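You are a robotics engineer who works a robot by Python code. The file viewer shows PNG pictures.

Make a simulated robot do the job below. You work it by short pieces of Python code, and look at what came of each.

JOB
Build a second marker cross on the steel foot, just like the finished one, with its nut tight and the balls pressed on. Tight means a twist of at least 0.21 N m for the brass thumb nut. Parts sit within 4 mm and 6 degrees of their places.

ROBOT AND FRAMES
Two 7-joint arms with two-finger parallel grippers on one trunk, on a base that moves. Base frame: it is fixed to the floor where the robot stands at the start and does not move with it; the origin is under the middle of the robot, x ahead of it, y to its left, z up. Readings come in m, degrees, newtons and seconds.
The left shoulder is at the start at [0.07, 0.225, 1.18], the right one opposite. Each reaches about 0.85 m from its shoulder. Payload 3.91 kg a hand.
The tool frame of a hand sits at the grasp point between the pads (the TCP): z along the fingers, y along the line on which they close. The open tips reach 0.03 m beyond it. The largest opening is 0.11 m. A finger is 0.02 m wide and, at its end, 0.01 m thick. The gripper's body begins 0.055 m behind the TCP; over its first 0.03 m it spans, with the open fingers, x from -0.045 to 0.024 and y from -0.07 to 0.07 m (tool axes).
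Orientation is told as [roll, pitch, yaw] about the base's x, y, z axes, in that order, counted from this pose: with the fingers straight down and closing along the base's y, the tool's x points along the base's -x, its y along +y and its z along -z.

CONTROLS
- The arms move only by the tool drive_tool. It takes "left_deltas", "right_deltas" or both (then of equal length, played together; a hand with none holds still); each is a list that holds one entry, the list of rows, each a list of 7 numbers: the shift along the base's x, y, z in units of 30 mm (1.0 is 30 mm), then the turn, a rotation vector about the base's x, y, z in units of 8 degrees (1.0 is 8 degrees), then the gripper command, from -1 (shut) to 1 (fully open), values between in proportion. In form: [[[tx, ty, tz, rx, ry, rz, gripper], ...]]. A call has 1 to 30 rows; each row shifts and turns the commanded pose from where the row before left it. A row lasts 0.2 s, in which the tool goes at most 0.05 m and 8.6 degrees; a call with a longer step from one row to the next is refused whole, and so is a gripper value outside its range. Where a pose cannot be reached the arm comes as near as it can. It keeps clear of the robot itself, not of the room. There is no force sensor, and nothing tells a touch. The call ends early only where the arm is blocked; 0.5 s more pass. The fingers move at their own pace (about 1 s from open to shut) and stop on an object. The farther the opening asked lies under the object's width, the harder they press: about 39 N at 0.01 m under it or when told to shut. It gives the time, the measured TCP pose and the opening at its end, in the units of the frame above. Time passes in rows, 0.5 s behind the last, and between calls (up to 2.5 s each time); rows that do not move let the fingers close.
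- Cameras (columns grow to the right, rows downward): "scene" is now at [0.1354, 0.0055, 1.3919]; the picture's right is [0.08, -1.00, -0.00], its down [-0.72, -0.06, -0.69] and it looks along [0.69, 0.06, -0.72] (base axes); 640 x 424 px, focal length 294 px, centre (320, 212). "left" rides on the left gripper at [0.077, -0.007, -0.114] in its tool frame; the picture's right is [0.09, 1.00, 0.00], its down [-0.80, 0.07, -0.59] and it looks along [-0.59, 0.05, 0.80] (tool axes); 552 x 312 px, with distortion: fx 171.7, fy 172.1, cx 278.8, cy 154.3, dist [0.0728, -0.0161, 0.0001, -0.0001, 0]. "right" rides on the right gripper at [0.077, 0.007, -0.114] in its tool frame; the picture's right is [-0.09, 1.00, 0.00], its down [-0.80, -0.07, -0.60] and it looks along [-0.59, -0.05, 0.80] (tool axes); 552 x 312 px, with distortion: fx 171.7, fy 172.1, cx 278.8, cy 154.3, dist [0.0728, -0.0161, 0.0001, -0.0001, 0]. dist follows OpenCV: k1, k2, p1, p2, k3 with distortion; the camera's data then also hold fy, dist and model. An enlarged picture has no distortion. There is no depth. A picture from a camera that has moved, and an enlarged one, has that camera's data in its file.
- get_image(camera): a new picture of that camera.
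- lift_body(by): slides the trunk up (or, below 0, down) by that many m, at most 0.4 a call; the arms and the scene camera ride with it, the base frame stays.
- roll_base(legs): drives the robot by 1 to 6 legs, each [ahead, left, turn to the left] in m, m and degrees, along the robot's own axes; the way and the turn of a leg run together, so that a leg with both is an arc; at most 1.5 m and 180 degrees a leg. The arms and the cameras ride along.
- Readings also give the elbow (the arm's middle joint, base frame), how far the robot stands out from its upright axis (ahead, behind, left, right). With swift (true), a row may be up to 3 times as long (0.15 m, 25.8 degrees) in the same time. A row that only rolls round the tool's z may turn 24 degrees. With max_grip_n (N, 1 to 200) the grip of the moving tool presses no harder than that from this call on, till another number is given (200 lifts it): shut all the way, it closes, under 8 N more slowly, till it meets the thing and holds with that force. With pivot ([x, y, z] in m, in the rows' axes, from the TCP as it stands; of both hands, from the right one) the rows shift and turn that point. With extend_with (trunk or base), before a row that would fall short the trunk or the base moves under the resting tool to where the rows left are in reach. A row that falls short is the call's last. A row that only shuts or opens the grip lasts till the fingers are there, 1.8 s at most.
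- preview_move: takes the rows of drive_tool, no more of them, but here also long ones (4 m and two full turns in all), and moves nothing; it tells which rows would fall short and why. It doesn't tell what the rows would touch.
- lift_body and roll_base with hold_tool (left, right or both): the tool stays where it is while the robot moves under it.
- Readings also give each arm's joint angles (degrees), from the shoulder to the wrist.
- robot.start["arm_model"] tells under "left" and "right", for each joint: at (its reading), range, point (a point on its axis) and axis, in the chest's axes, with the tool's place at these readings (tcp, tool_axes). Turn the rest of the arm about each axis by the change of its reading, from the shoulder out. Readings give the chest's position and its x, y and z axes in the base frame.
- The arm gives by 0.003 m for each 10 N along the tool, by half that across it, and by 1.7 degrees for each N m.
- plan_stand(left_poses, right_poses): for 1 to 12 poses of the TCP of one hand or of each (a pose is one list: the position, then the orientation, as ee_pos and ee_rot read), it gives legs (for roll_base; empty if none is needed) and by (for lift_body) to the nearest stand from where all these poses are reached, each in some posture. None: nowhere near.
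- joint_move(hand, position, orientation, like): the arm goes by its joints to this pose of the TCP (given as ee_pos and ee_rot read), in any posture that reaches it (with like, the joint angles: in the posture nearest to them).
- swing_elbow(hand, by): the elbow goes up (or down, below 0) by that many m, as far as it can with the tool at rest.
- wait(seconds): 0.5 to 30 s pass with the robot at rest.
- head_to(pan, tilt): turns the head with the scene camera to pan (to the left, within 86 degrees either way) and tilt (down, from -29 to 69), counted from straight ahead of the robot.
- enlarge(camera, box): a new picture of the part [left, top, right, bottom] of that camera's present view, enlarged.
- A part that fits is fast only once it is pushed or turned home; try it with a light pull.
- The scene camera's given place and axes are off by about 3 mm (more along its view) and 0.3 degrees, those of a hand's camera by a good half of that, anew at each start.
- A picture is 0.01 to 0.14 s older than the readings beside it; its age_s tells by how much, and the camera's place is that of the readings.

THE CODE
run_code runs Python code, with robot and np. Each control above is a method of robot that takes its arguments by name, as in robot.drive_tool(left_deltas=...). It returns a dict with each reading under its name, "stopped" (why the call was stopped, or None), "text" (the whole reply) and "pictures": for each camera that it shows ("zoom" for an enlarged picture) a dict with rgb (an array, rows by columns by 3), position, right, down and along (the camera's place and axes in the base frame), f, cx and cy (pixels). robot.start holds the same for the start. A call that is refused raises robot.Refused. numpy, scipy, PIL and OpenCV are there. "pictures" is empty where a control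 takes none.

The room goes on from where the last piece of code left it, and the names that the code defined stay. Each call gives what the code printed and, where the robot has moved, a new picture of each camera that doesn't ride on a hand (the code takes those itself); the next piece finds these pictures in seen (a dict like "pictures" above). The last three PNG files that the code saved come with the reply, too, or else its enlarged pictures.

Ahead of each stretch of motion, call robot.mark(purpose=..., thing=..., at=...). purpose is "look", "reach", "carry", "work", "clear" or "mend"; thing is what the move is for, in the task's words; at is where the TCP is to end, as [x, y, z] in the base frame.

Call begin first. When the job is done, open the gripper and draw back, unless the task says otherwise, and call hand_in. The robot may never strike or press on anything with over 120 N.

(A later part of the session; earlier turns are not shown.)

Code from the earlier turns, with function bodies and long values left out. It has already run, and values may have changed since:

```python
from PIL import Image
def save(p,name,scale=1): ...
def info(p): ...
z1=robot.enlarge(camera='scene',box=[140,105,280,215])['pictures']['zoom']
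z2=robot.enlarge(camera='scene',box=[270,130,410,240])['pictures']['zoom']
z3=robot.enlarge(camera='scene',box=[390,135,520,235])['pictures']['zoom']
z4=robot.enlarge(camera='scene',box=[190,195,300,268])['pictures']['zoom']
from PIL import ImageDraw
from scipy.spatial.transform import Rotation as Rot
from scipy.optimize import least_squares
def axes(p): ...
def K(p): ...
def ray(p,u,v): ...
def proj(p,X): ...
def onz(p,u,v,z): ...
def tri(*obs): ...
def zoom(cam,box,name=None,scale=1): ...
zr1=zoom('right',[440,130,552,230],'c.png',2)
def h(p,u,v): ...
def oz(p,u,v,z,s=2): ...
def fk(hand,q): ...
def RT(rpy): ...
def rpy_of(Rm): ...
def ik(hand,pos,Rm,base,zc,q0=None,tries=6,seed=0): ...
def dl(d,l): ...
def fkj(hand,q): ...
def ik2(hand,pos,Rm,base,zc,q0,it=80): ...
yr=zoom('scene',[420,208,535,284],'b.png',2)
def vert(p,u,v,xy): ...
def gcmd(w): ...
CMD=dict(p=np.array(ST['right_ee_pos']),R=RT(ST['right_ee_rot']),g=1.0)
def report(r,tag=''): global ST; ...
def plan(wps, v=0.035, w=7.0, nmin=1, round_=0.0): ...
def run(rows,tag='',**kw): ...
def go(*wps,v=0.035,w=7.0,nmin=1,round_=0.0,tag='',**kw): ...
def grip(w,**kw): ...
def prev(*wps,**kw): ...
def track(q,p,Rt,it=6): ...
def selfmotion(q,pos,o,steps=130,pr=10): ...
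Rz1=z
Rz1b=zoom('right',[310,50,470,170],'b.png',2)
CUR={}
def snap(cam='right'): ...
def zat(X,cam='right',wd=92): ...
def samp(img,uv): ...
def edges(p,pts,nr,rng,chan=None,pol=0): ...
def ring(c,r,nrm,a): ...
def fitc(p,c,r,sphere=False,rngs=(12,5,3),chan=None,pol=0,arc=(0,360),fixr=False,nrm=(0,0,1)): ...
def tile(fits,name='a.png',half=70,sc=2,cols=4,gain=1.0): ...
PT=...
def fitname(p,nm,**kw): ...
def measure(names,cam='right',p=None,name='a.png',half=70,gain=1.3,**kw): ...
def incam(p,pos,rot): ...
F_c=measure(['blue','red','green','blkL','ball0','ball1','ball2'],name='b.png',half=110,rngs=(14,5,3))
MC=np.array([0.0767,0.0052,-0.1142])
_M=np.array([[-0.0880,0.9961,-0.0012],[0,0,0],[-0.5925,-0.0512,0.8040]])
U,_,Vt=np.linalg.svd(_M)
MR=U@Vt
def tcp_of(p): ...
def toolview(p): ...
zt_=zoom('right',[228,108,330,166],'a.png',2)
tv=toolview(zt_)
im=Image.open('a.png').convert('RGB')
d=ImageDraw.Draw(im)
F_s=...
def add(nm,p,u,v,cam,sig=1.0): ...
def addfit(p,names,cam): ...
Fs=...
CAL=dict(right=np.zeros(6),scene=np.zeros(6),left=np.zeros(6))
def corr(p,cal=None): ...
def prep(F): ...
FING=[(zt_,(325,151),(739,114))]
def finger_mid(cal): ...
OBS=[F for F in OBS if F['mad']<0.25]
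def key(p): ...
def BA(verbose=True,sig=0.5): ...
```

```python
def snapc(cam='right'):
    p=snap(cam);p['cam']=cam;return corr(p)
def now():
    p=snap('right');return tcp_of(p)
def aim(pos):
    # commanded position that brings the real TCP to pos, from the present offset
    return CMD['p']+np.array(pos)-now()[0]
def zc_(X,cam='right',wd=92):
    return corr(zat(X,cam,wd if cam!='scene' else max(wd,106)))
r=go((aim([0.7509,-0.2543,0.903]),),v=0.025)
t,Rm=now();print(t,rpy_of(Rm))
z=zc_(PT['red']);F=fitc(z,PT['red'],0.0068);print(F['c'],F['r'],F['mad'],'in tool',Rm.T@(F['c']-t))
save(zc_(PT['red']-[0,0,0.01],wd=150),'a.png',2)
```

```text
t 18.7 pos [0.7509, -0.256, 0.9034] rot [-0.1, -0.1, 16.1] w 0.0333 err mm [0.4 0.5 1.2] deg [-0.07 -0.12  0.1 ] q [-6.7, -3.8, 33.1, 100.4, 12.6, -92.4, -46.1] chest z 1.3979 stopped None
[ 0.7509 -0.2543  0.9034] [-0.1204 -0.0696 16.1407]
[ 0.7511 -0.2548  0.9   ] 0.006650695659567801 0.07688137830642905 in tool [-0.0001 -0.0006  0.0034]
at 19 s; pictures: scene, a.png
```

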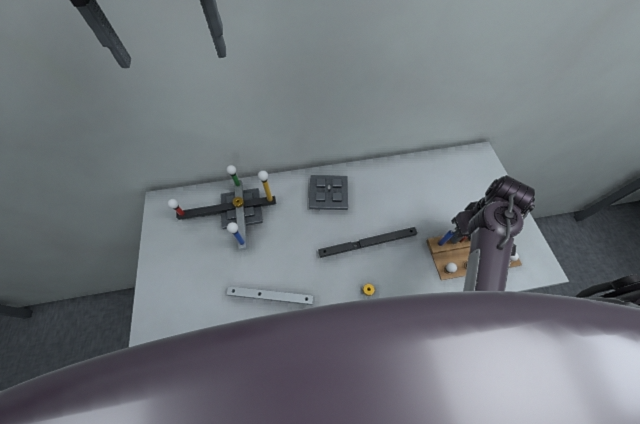

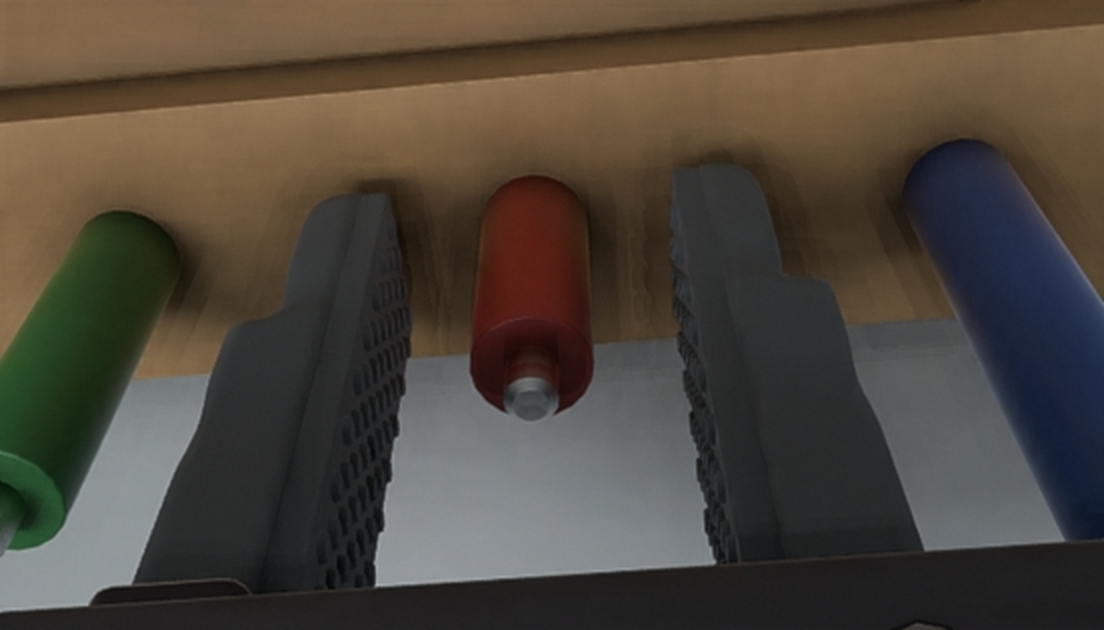

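```python
r=grip(0.0)
t,Rm=now();print(t)
z=zc_(PT['red']);F=fitc(z,PT['red'],0.0068);print(F['c'],F['r'],F['mad'],'in tool',Rm.T@(F['c']-t))
robot.mark(purpose='carry',thing='red post',at=[0.764,-0.1264,0.902])
off=CMD['p']-t
r=go((t+off+[0,0,0.034],),(np.array([0.787,-0.215,0.942])+off,),(np.array([0.764,-0.1264,0.930])+off,),v=0.025,round_=0.5)
for i in range(3):
    t,Rm=now();print(t,rpy_of(Rm))
save(zc_(t+[0,0,-0.035],wd=100),'a.png',2)
snap('scene');save(zc_(t+[0,0,-0.035],'scene'),'b.png',2)
```

```text
grip t 19.7 pos [0.7505, -0.256, 0.9037] rot [-0.1, 0.0, 16.1] w 0.0128 err mm [0.  0.5 1.5] deg [-0.1  -0.03  0.1 ] q [-6.7, -3.8, 33.1, 100.4, 12.6, -92.5, -46.1] chest z 1.3979 stopped None
[ 0.7505 -0.2543  0.9036]
[ 0.751  -0.2544  0.9   ] 0.006610808417535264 0.05637333033120573 in tool [-0.0004 -0.0002  0.0037]
 t 21.9 pos [0.7635, -0.1284, 0.9297] rot [-0.1, 0.0, 16.1] w 0.0128 err mm [-0.4  0.2  1.1] deg [-0.1  -0.03  0.1 ] q [-9.2, 1.5, 7.5, 105.5, 22.2, -96.8, -29.5] chest z 1.3978 stopped None
[ 0.763  -0.1272  0.9296] [-0.1628 -0.0385 16.0039]
[ 0.763  -0.1272  0.9296] [-0.1628 -0.0385 16.0039]
[ 0.763  -0.1272  0.9296] [-0.1628 -0.0385 16.0039]
at 22 s; pictures: scene, a.png, b.png
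```

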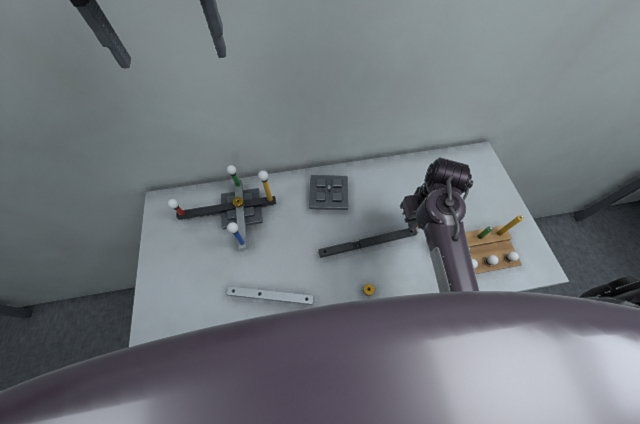

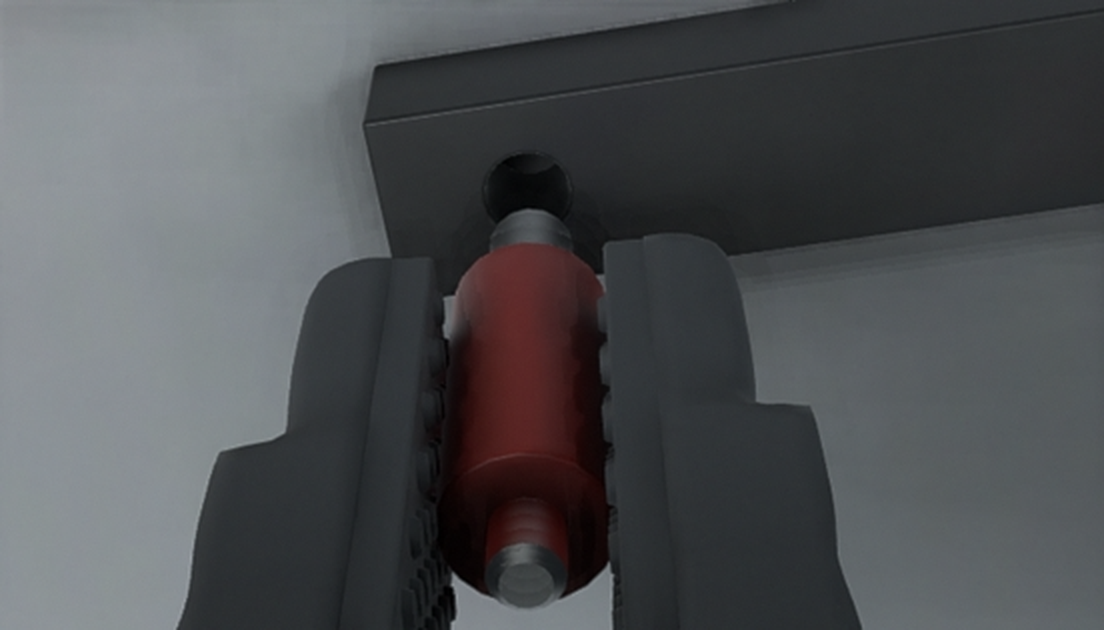

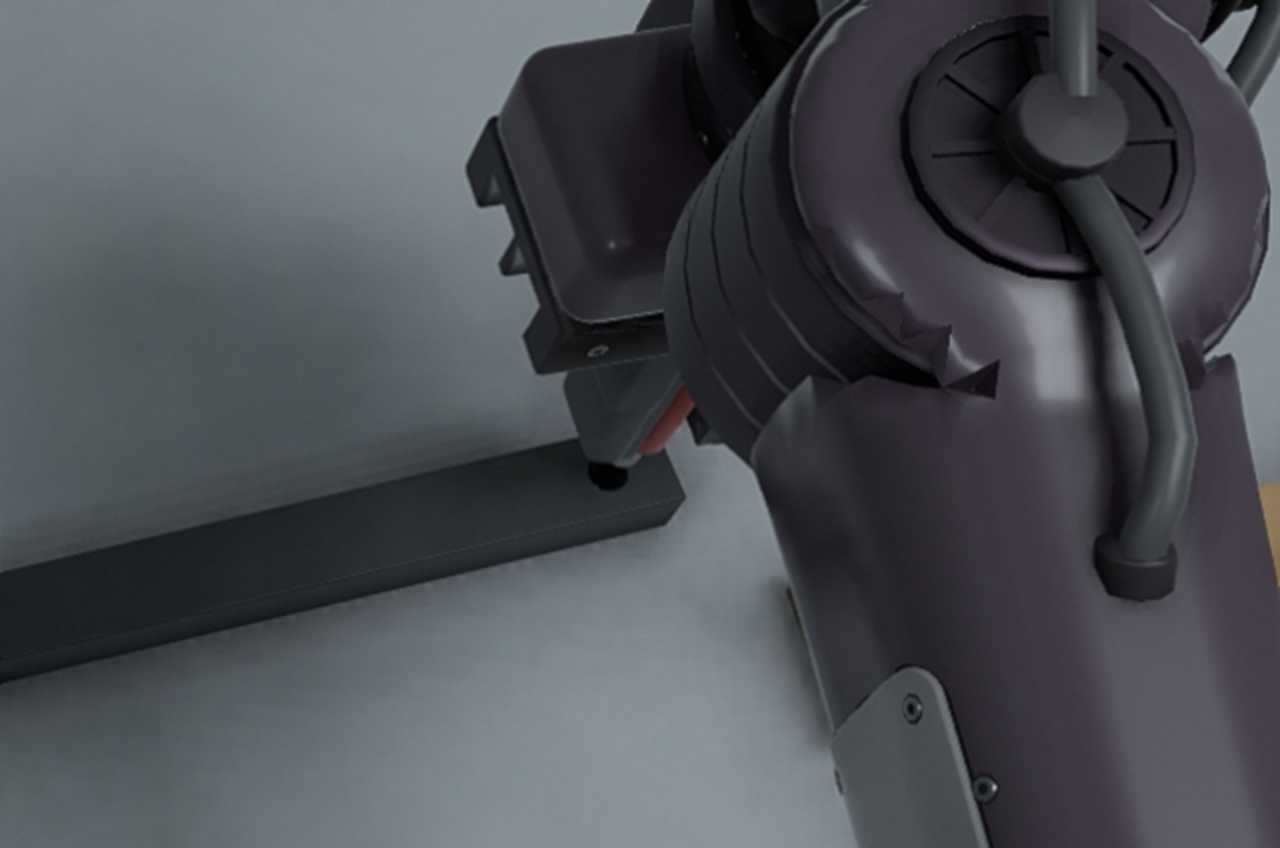

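```python
def overlay(z,rings,name='a.png',sc=2,gain=1.5,pts=()):
    im=Image.fromarray(np.clip(np.asarray(z['rgb'],float)*gain,0,255).astype(np.uint8));im=im.resize((im.width*sc,im.height*sc),Image.LANCZOS);d=ImageDraw.Draw(im)
    for rg in rings:
        c,rr,col=rg[:3];nn=rg[3] if len(rg)>3 else (0,0,1)
        for x,y in proj(z,ring(c,rr,nn,np.linspace(0,6.283,40,endpoint=False))[0])*sc: d.ellipse([x-.8,y-.8,x+.8,y+.8],fill=col)
    for X in pts:
        x,y=proj(z,X)*sc;d.ellipse([x-1.5,y-1.5,x+1.5,y+1.5],fill=(255,255,0))
    im.save(name)
t,Rm=now()
z=zc_(t+[0,0,-0.035],wd=92)
Fh=fitc(z,PT['blkL'],0.0043,chan=(1,1,1),pol=1,rngs=(8,3,2),arc=(60,330));print('hole',Fh['c'],Fh['r'],Fh['mad'],Rm.T@(Fh['c']-t))
top=t+Rm@[-0.0004,-0.0002,0.0037]
Ft=fitc(z,top,0.0067,rngs=(4,2,2));print('top',Rm.T@(Ft['c']-t),Ft['r'],Ft['mad'])
Fb=fitc(z,top-[0,0,0.034],0.0069,chan=(1,-1,0),pol=-1,rngs=(8,3,2),arc=(120,270),fixr=True);print('bot',Rm.T@(Fb['c']-t),Fb['r'],Fb['mad'])
M_=(255,0,255);G_=(0,255,0);C_=(0,255,255)
overlay(z,[(Fh['c'],Fh['r'],G_),(Ft['c'],Ft['r'],M_),(top-[0,0,0.034],0.0069,M_),(top-[0,0,0.046],0.004,C_),([top[0],top[1],0.8658],0.004,(255,255,0))],sc=3)
print(top)
```

```text
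hole [ 0.7636 -0.1276  0.8658] 0.004427453949836199 0.0700540793176101 [-0.0004 -0.0003  0.0637]
top [-0.0005 -0.0002  0.0037] 0.00663085661802403 0.06357466155657931
bot [-0.     -0.      0.0377] 0.0069 0.03955729001120334
[ 0.7635 -0.1273  0.9259]
at 22 s; pictures: a.png
```

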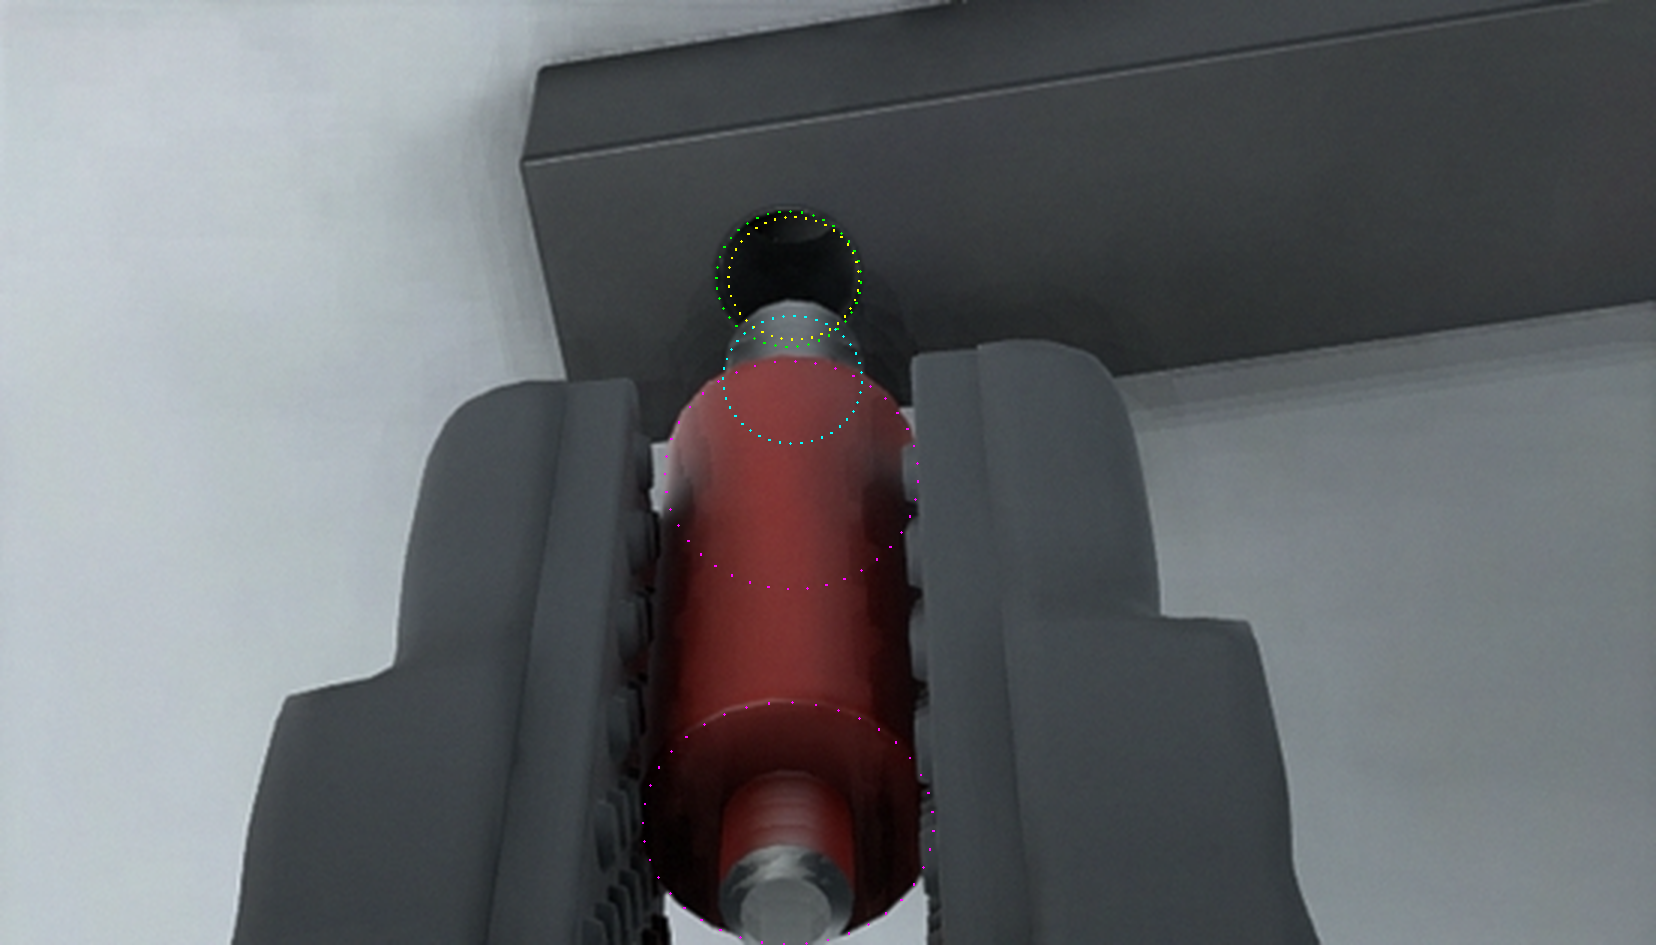

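```python
robot.mark(purpose='work',thing='red post',at=[0.7635,-0.1273,0.904])
def rel(d,**kw): return go((CMD['p']+np.array(d,float),),**kw)
def lag(): 
    return (now()[0]-CMD['p'])*1000
print(lag())
r=rel([0.0001,-0.0002,-0.017],v=0.008);l=lag();print(l)
t,Rm=now();save(zc_(t+[0,0,-0.035]),'a.png',2)
if l[2]<2.2:
    r=rel([0,0,-0.009],v=0.004);print(lag())
    t,Rm=now();z=zc_(t+[0,0,-0.035]);save(z,'b.png',2)
    Ft=fitc(z,t+Rm@[-0.0004,-0.0002,0.0037],0.0067,rngs=(6,2,2));print('top',Rm.T@(Ft['c']-t),Ft['r'],Ft['mad'])
```

```text
[-0.9201  1.3222  0.9967]
 t 23.1 pos [0.7656, -0.1281, 0.911] rot [-0.1, 0.0, 16.1] w 0.0127 err mm [ 1.6  0.7 -0.6] deg [-0.1  -0.03  0.1 ] q [-9.0, 0.2, 8.6, 102.8, 21.7, -93.9, -30.3] chest z 1.3978 stopped None
[-1.1986  0.8731 -0.782 ]
 t 24.1 pos [0.7646, -0.1281, 0.9038] rot [-0.1, 0.0, 16.1] w 0.0127 err mm [0.6 0.7 1.2] deg [-0.1  -0.03  0.1 ] q [-8.9, -0.4, 9.0, 101.4, 21.5, -92.6, -30.7] chest z 1.3978 stopped None
[-1.9346  2.1754  1.3111]
top [-0.0005 -0.0003  0.0037] 0.0065945013352731105 0.03306330971742533
at 24 s; pictures: scene, a.png, b.png
```

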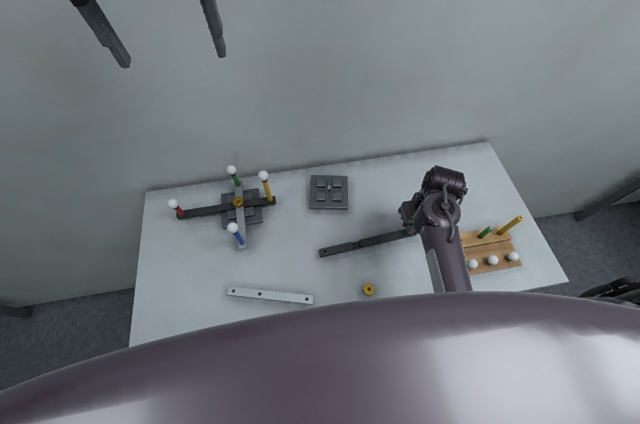

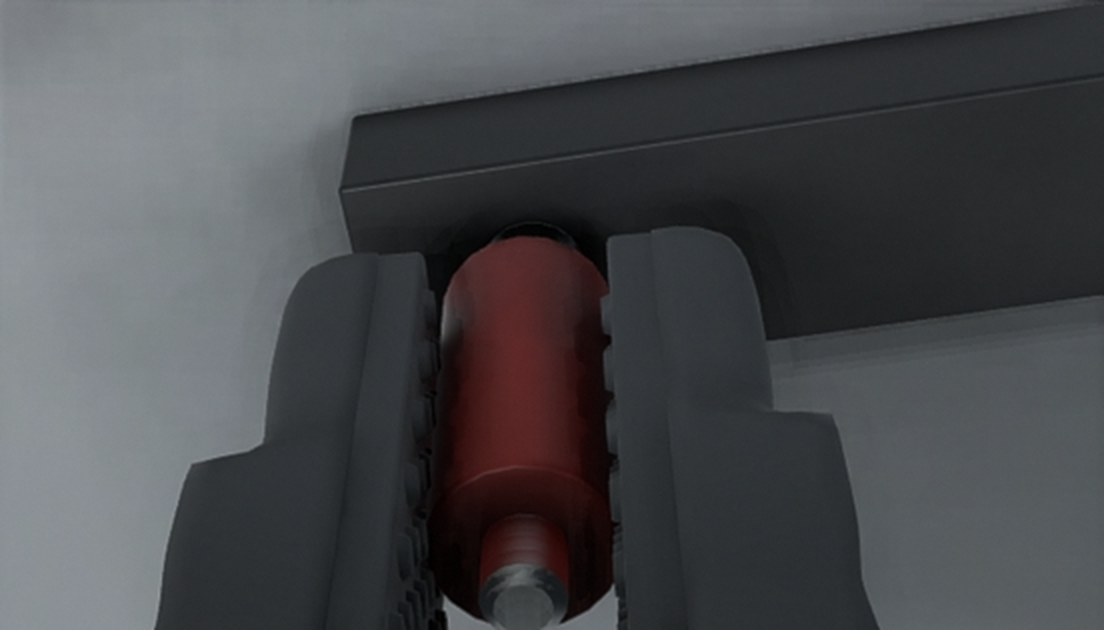

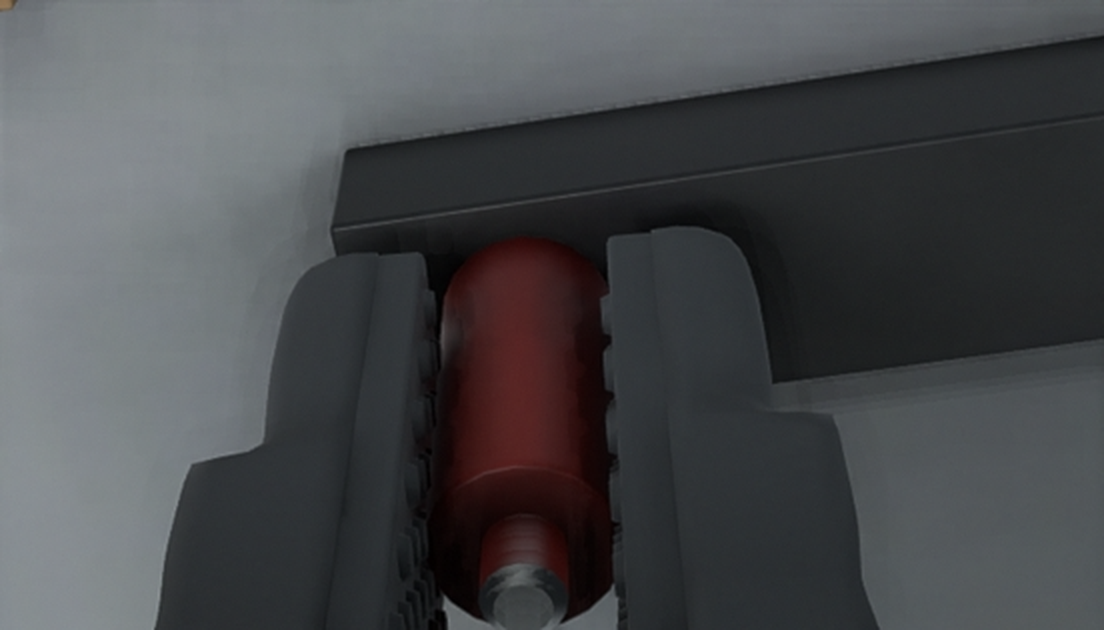

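```python
BOX=[228,112,320,164]
def zb_(name=None,box=BOX):
    z=zoom('right',box,name,2);z['cam']='right';return z
za0=zb_()
r=rel([0,0,-0.006],v=0.003);print(lag());za1=zb_()
r=rel([0,0,0.011],v=0.004);print(lag());za2=zb_()
def side(zs,name='a.png',crop=None,sc=2,gain=1.6):
    ims=[np.clip(np.asarray(z['rgb'],float)*gain,0,255).astype(np.uint8) for z in zs]
    if crop: ims=[i[crop[1]:crop[3],crop[0]:crop[2]] for i in ims]
    im=Image.fromarray(np.hstack(ims));im.resize((im.width*sc,im.height*sc),Image.LANCZOS).save(name)
side([za0,za1,za2],crop=(140,0,420,315))
```

```text
t 25.0 pos [0.7646, -0.128, 0.9038] rot [-0.1, -0.2, 16.0] w 0.0127 err mm [0.6 0.8 7.2] deg [-0.04 -0.22 -0.  ] q [-8.6, -0.3, 9.0, 100.9, 21.5, -92.4, -30.5] chest z 1.398 stopped None
[-1.8858  1.8401  6.6283]
 t 26.4 pos [0.763, -0.1283, 0.907] rot [-0.1, 0.0, 16.1] w 0.0127 err mm [-1.   0.5 -0.6] deg [-0.1  -0.03  0.1 ] q [-9.0, -0.2, 8.9, 102.2, 21.5, -93.2, -30.5] chest z 1.398 stopped None
[-1.3874  0.4718  0.9214]
at 26 s; pictures: scene, a.png
```

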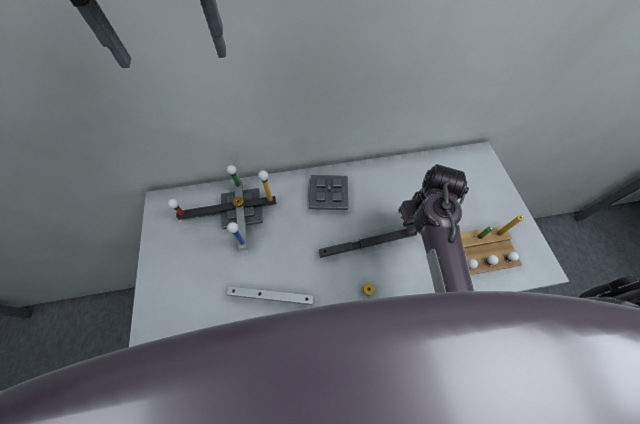

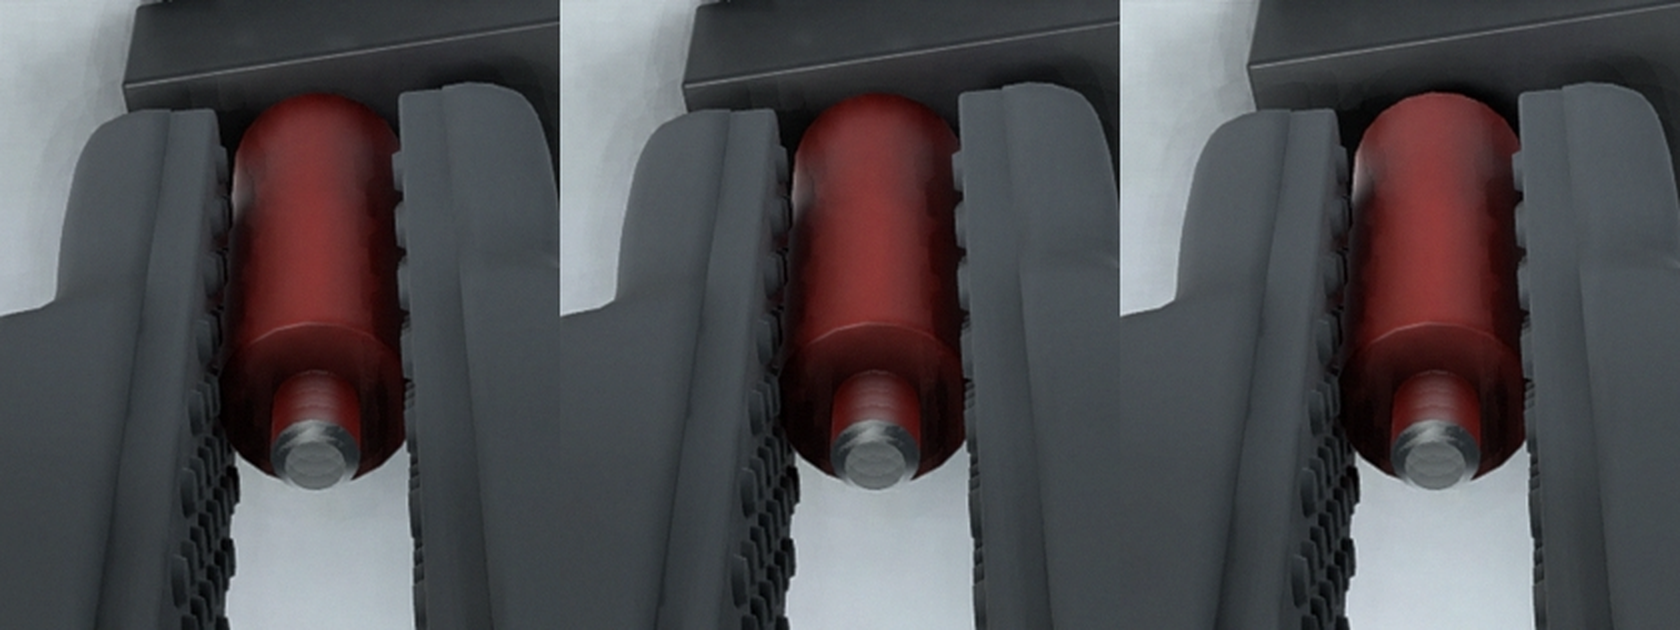

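```python
robot.mark(purpose='work',thing='red post',at=[0.7635,-0.1273,0.904])
r=rel([0,0,0.012],v=0.008)
t,Rm=now();z=zc_(t+[0,0,-0.035]);save(z,'b.png',2)
Fh=fitc(z,PT['blkL'],0.0044,chan=(1,1,1),pol=1,rngs=(8,3,2),arc=(120,270),fixr=True);print('hole',Fh['c'],Fh['mad'],Rm.T@(Fh['c']-t))
```

```text
t 27.3 pos [0.7637, -0.1282, 0.919] rot [-0.1, 0.0, 16.1] w 0.0127 err mm [-0.3  0.6 -0.6] deg [-0.1  -0.03  0.1 ] q [-9.2, 0.7, 8.3, 104.1, 21.6, -95.3, -29.9] chest z 1.398 stopped None
hole [ 0.7626 -0.1269  0.8658] 0.10437693407461879 [-0.0003  0.0002  0.0545]
at 27 s; pictures: scene, b.png
```

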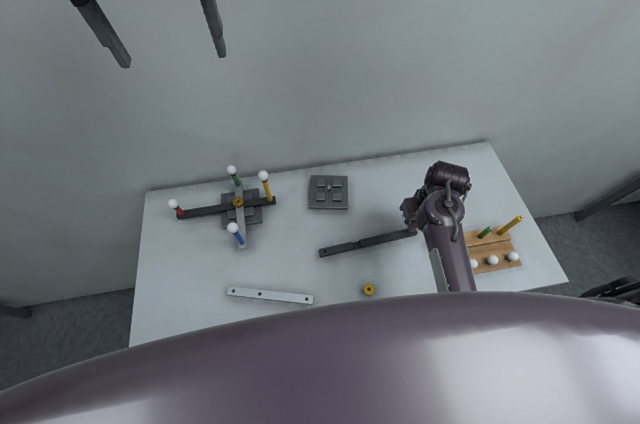

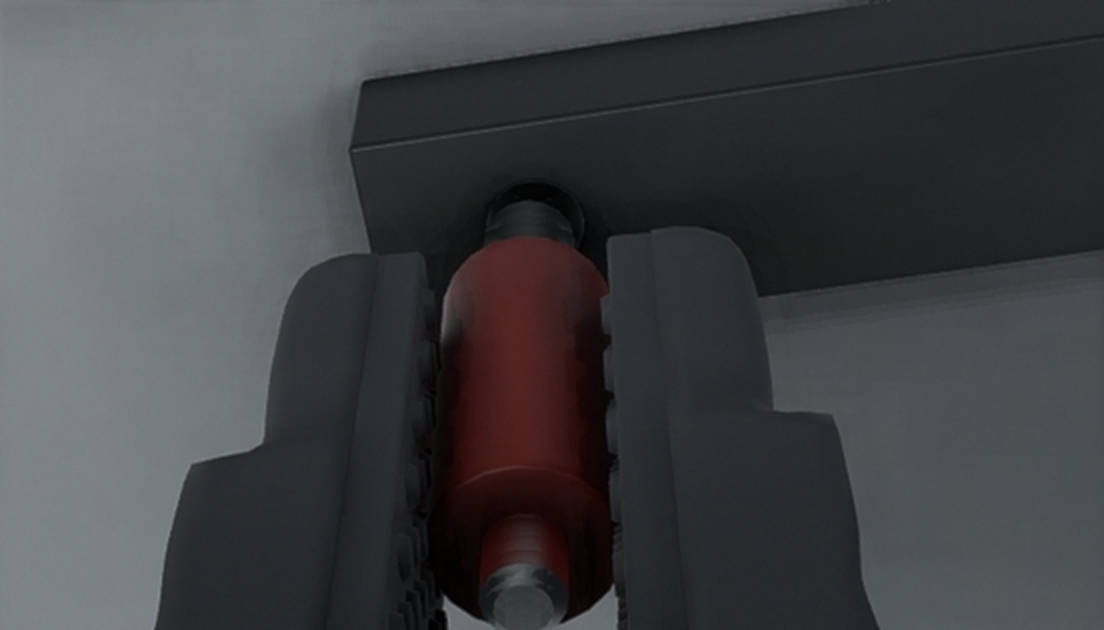

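```python
r=rel([0,0,-0.0165],v=0.006);print(lag());zb0=zb_()
if lag()[2]<3:
    r=rel([0,0,-0.012],v=0.004);print(lag());zb1=zb_()
    r=rel([0,0,0.016],v=0.005);print(lag());zb2=zb_()
    side([zb0,zb1,zb2],crop=(140,0,420,315))
```

```text
t 28.6 pos [0.7647, -0.1298, 0.9051] rot [-0.1, 0.0, 16.1] w 0.0127 err mm [ 0.7 -1.   2. ] deg [-0.1  -0.03  0.1 ] q [-9.0, -0.5, 9.1, 101.6, 21.2, -92.5, -30.5] chest z 1.398 stopped None
[-1.0565  0.6738  0.742 ]
 t 29.6 pos [0.7648, -0.1297, 0.9049] rot [-0.2, -0.2, 16.0] w 0.0127 err mm [ 0.8 -0.9 13.8] deg [-0.14 -0.25 -0.  ] q [-8.4, -0.4, 9.2, 100.7, 21.1, -92.2, -30.4] chest z 1.3976 stopped None
[-2.0459  1.7581 13.4693]
 t 30.9 pos [0.7644, -0.1293, 0.9074] rot [-0.1, -0.1, 16.0] w 0.0127 err mm [ 0.4 -0.5  0.3] deg [-0.07 -0.12 -0.  ] q [-9.0, -0.2, 9.0, 102.1, 21.1, -93.1, -30.2] chest z 1.3975 stopped None
[-0.9505  1.8358  1.5726]
at 31 s; pictures: scene, a.png
```

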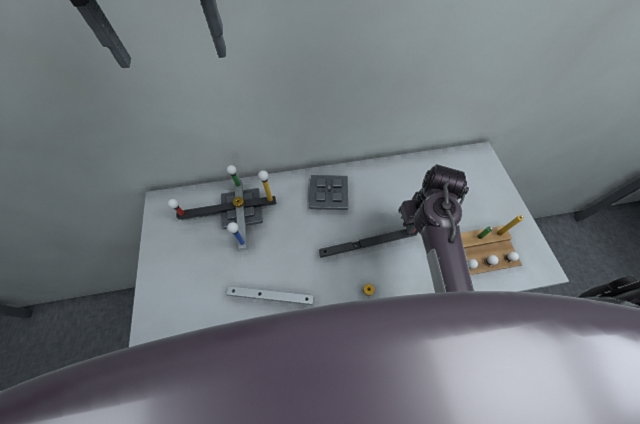

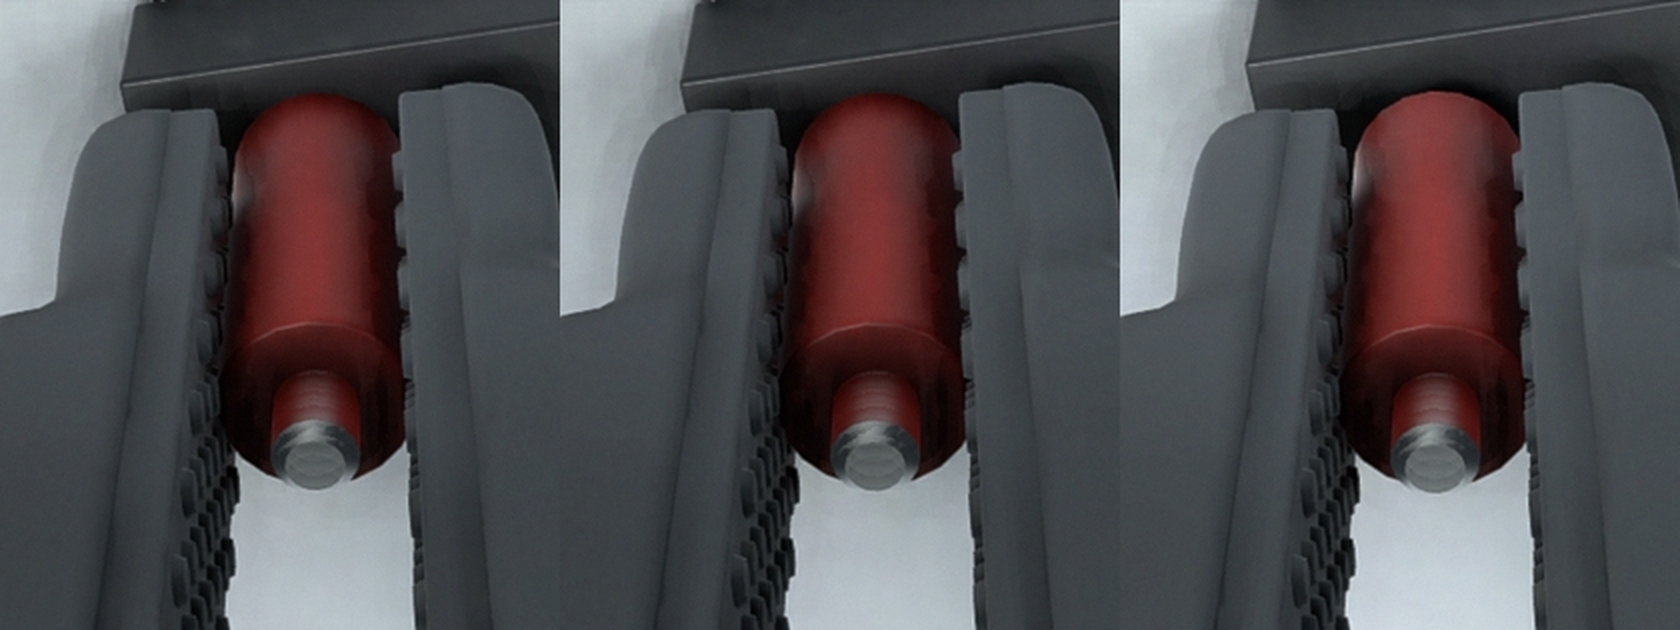

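```python
OFF=np.array([0.0,0.0025,0.001])
def W(p): return np.array(p,float)-OFF
def DL(d,l,z): return np.r_[dl(d,l),z]
r=rel([0,0,-0.0045],v=0.005)
robot.mark(purpose='clear',thing='red post',at=[0.764,-0.127,0.945])
r=grip(0.040)
t,Rm=now();z=zc_(t+[0,0,-0.004]);Ft=fitc(z,t+Rm@[-0.0004,-0.0002,0.0037],0.0067,rngs=(6,2,2));print('top',Ft['c'],Rm.T@(Ft['c']-t),Ft['r'],Ft['mad'])
robot.mark(purpose='reach',thing='ball for the red post',at=[0.670,-0.2205,0.892])
b=PT['ball0']
r=go((CMD['p']+[0,0,0.045],),(W(DL(0.612,-0.343,0.948)),),(W([b[0],b[1],0.928]),),(W([b[0],b[1],0.892]),),v=0.028,round_=0.6)
t,Rm=now();z=zc_(b);Fb=fitc(z,b,0.0124,sphere=True,chan=(-.5,0,1.5),pol=-1,rngs=(14,5,3));print('ball',Fb['c'],Rm.T@(Fb['c']-t),Fb['r'],Fb['mad'])
overlay(z,[(Fb['c'],Fb['r'],M_,np.array(z['position'])-Fb['c'])],gain=1.0)
save(CUR['right'],'b.png',2)
```

```text
t 31.5 pos [0.7648, -0.1284, 0.9033] rot [-0.1, 0.0, 16.0] w 0.0127 err mm [0.8 0.4 0.7] deg [-0.1  -0.03  0.  ] q [-8.9, -0.5, 9.2, 101.5, 21.0, -92.6, -30.3] chest z 1.3975 stopped None
grip t 32.5 pos [0.7638, -0.1284, 0.9025] rot [0.0, 0.0, 16.1] w 0.0396 err mm [-0.2  0.4 -0.1] deg [0.  0.  0.1] q [-8.9, -0.5, 9.2, 101.3, 21.0, -92.5, -30.4] chest z 1.3975 stopped None
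top [ 0.7643 -0.1271  0.8998] [-0.0009 -0.0002  0.0037] 0.0066887498599131415 0.063294942244843
 t 35.4 pos [0.6697, -0.2234, 0.8902] rot [0.0, 0.0, 16.1] w 0.0396 err mm [-0.4 -0.4 -0.8] deg [0.  0.  0.1] q [-18.7, -10.4, 24.2, 109.9, 42.5, -88.0, -69.0] chest z 1.397 stopped None
ball [ 0.6695 -0.2205  0.8731] [-0.0002  0.0009  0.0179] 0.012519343015037352 0.03588159763178389
at 35 s; pictures: scene, a.png, b.png
```

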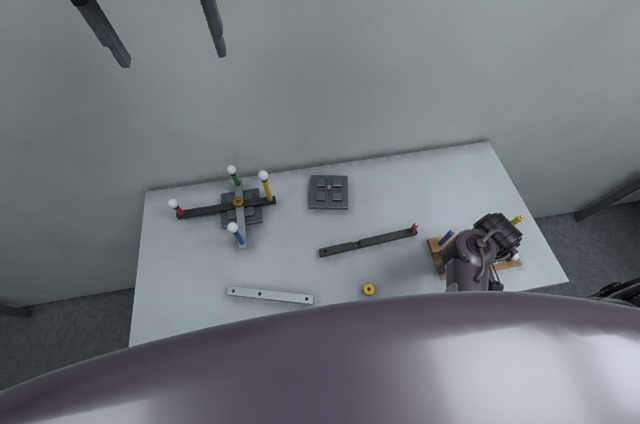

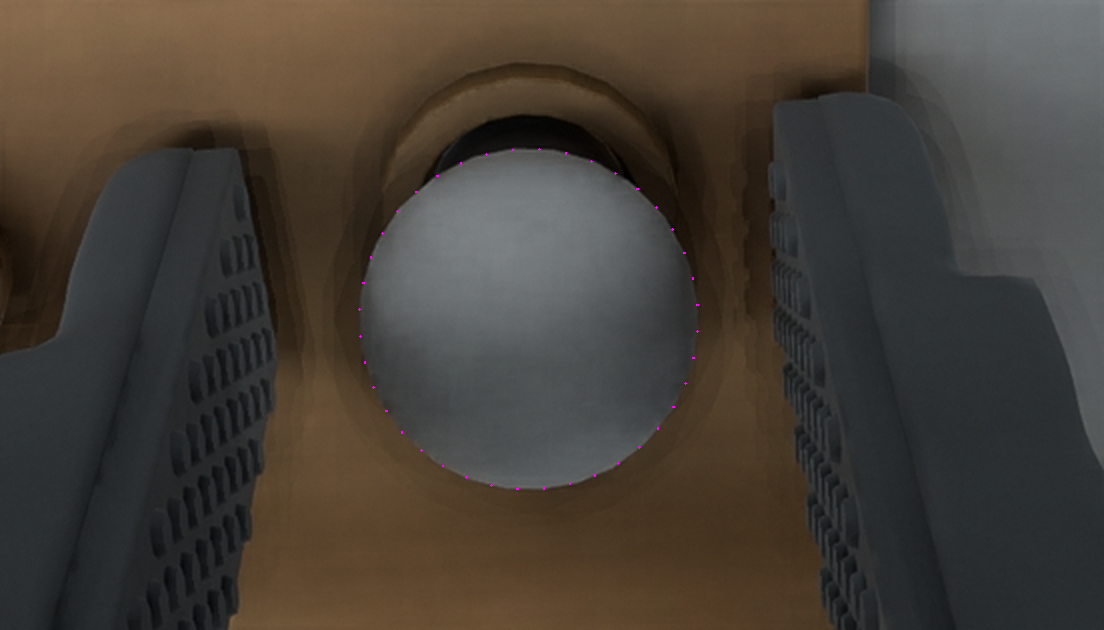

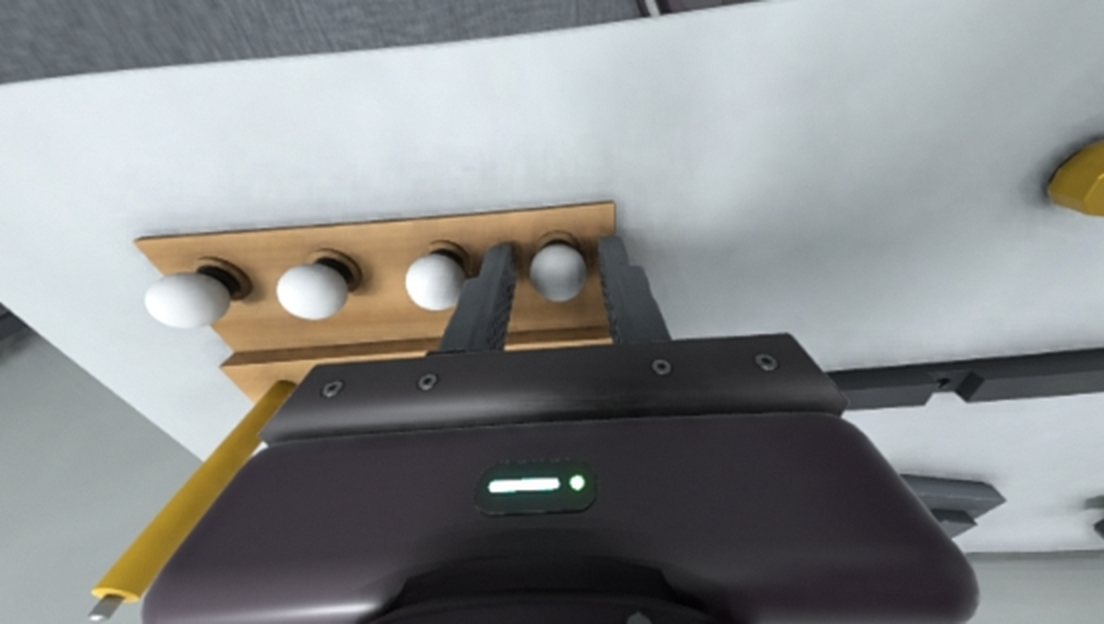

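```python
def collar(z,c,Rm,t):
    F=fitc(z,c-[0,0,0.0205],0.008,chan=(1,1,1),pol=1,rngs=(8,3,2),arc=(150,242),fixr=True);return F
def close_on(dy,dx=0,w=0.0,**kw):
    d=CMD['R']@np.array([dx,dy,0]);return run([[*(d/0.03),0,0,0,CMD['g']],[0,0,0,0,0,0,gcmd(w)]],'close',**kw)
zc0=zb_();Fc=collar(z,Fb['c'],Rm,t);print('collar',Rm.T@(Fc['c']-Fb['c']),Fc['mad'])
r=close_on(0.0009)
t,Rm=now();z=zc_(b);Fb=fitc(z,t+Rm@[0,0,0.018],0.0125,sphere=True,chan=(1,1,1),pol=-1,rngs=(8,4,3));print('ball',Fb['c'],Rm.T@(Fb['c']-t),Fb['r'],Fb['mad'])
Fc=collar(z,Fb['c'],Rm,t);print('collar',Rm.T@(Fc['c']-Fb['c']),Fc['mad'])
overlay(z,[(Fb['c'],Fb['r'],M_,np.array(z['position'])-Fb['c']),(Fc['c'],0.008,G_)],name='b.png',gain=1.5)
zc1=zb_();side([zc0,zc1],crop=(100,0,460,315))
```

```text
collar [-0.001  -0.0001  0.0205] 0.05831749716926815
close t 36.2 pos [0.6704, -0.2234, 0.8905] rot [0.0, 0.0, 16.1] w 0.0227 err mm [ 0.5 -1.2 -0.5] deg [0.  0.  0.1] q [-18.9, -10.2, 23.9, 110.1, 42.6, -88.2, -68.7] chest z 1.397 stopped None
ball [ 0.6709 -0.2212  0.8739] [ 0.0001 -0.0002  0.0181] 0.01248194620406296 0.03561365375641756
collar [-0.0012  0.      0.0205] 0.04717680462020635
at 36 s; pictures: scene, b.png, a.png
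```

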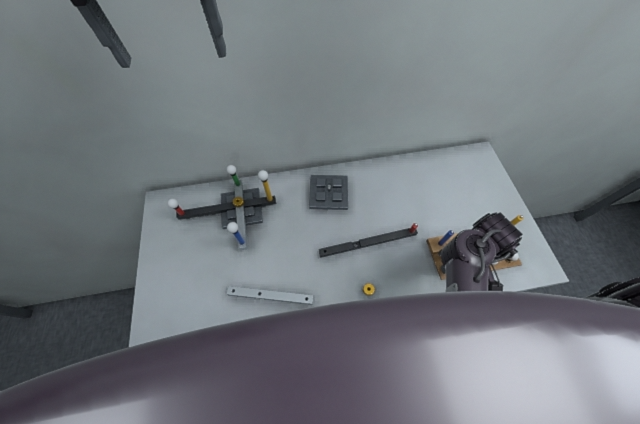

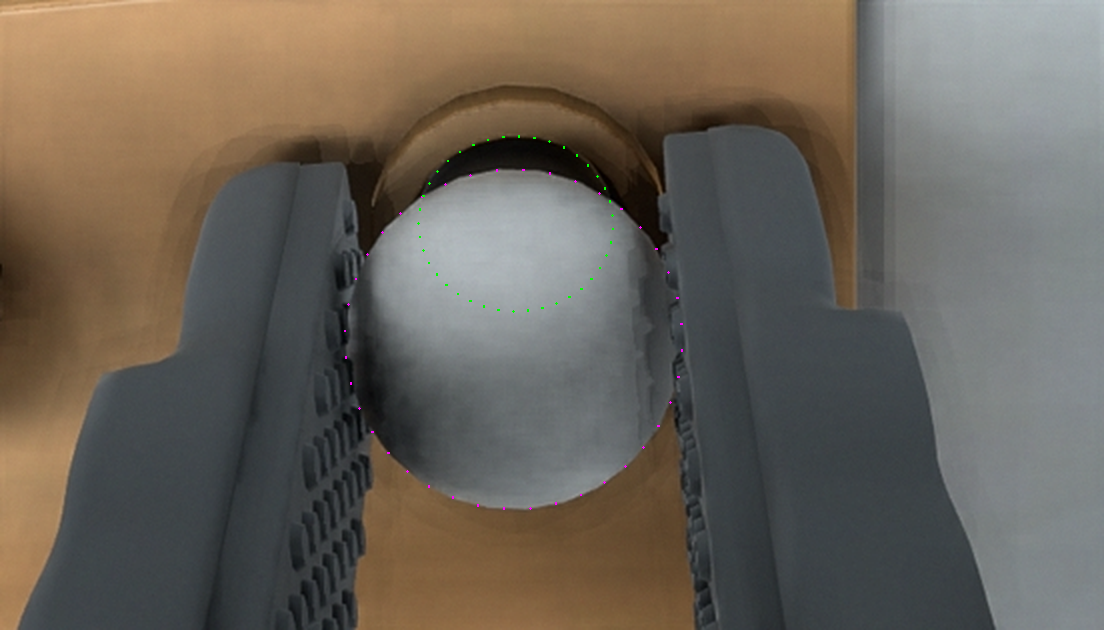

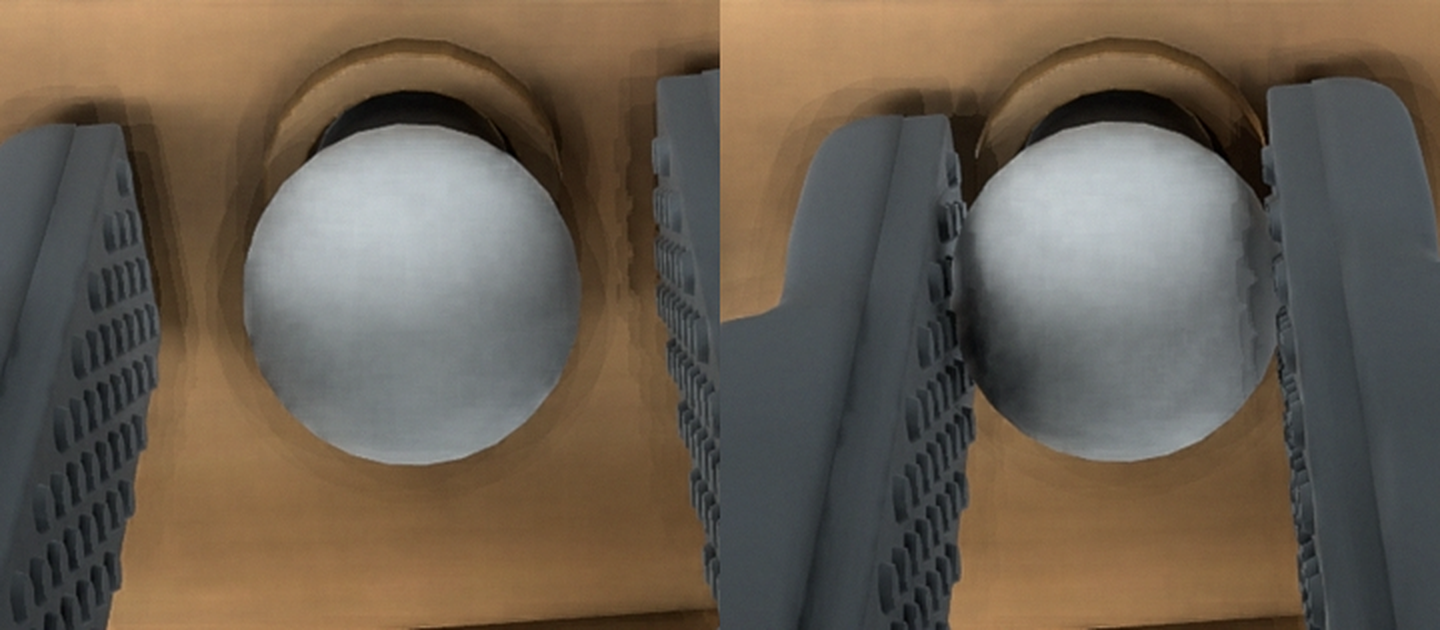

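```python
robot.mark(purpose='carry',thing='ball for the red post',at=[0.764,-0.1264,0.9385])
PT['redtop']=np.array([0.7643,-0.1263,0.900])
r=go((CMD['p']+[0,0,0.03],),(W(DL(0.615,-0.352,0.965)),),(W([0.7643,-0.1263,0.972]),),v=0.03,round_=0.6)
def held_ball(z,t,Rm,guess=(0,0,0.018)):
    Fb=fitc(z,t+Rm@np.array(guess),0.0125,sphere=True,chan=(1,1,1),rngs=(8,4,3));cb=Rm.T@(Fb['c']-t)
    Fc=fitc(z,Fb['c']-[0,0,0.0205],0.0072,rngs=(6,3,2),arc=(155,237),fixr=True)
    print('ball in tool',cb,round(Fb['r']*1000,2),round(Fb['mad'],2),'collar rel',Rm.T@(Fc['c']-Fb['c']),round(Fc['mad'],2));return Fb,Fc
t,Rm=now();z=zc_(t+Rm@[0,0,0.045]);Fb,Fc=held_ball(z,t,Rm)
Fp=fitc(z,PT['redtop'],0.0067,rngs=(10,3,2));print('post top in tool',Rm.T@(Fp['c']-t),Fp['r'],Fp['mad'],'diff',Fp['c']-Fb['c'])
overlay(z,[(Fb['c'],Fb['r'],M_,np.array(z['position'])-Fb['c']),(Fc['c'],0.0072,G_),(Fp['c'],Fp['r'],C_),([*Fb['c'][:2],0.907],0.003,(255,255,0))],sc=3,gain=1.3)
```

```text
t 37.8 pos [0.708, -0.1582, 0.9649] rot [0.0, 0.0, 16.1] w 0.0227 err mm [-56.3 -29.4  -6.1] deg [0.  0.  0.1] q [-19.1, 8.4, 4.1, 118.4, 44.1, -103.4, -44.7] chest z 1.397 stopped None
ball in tool [ 0.0001 -0.0002  0.018 ] 12.47 0.07 collar rel [-0.      0.      0.0205] 0.04
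post top in tool [-0.0613  0.0144  0.0643] 0.007183726061732261 0.13176537990727688 diff [ 0.0548  0.0309 -0.0465]
at 38 s; pictures: scene, a.png
```

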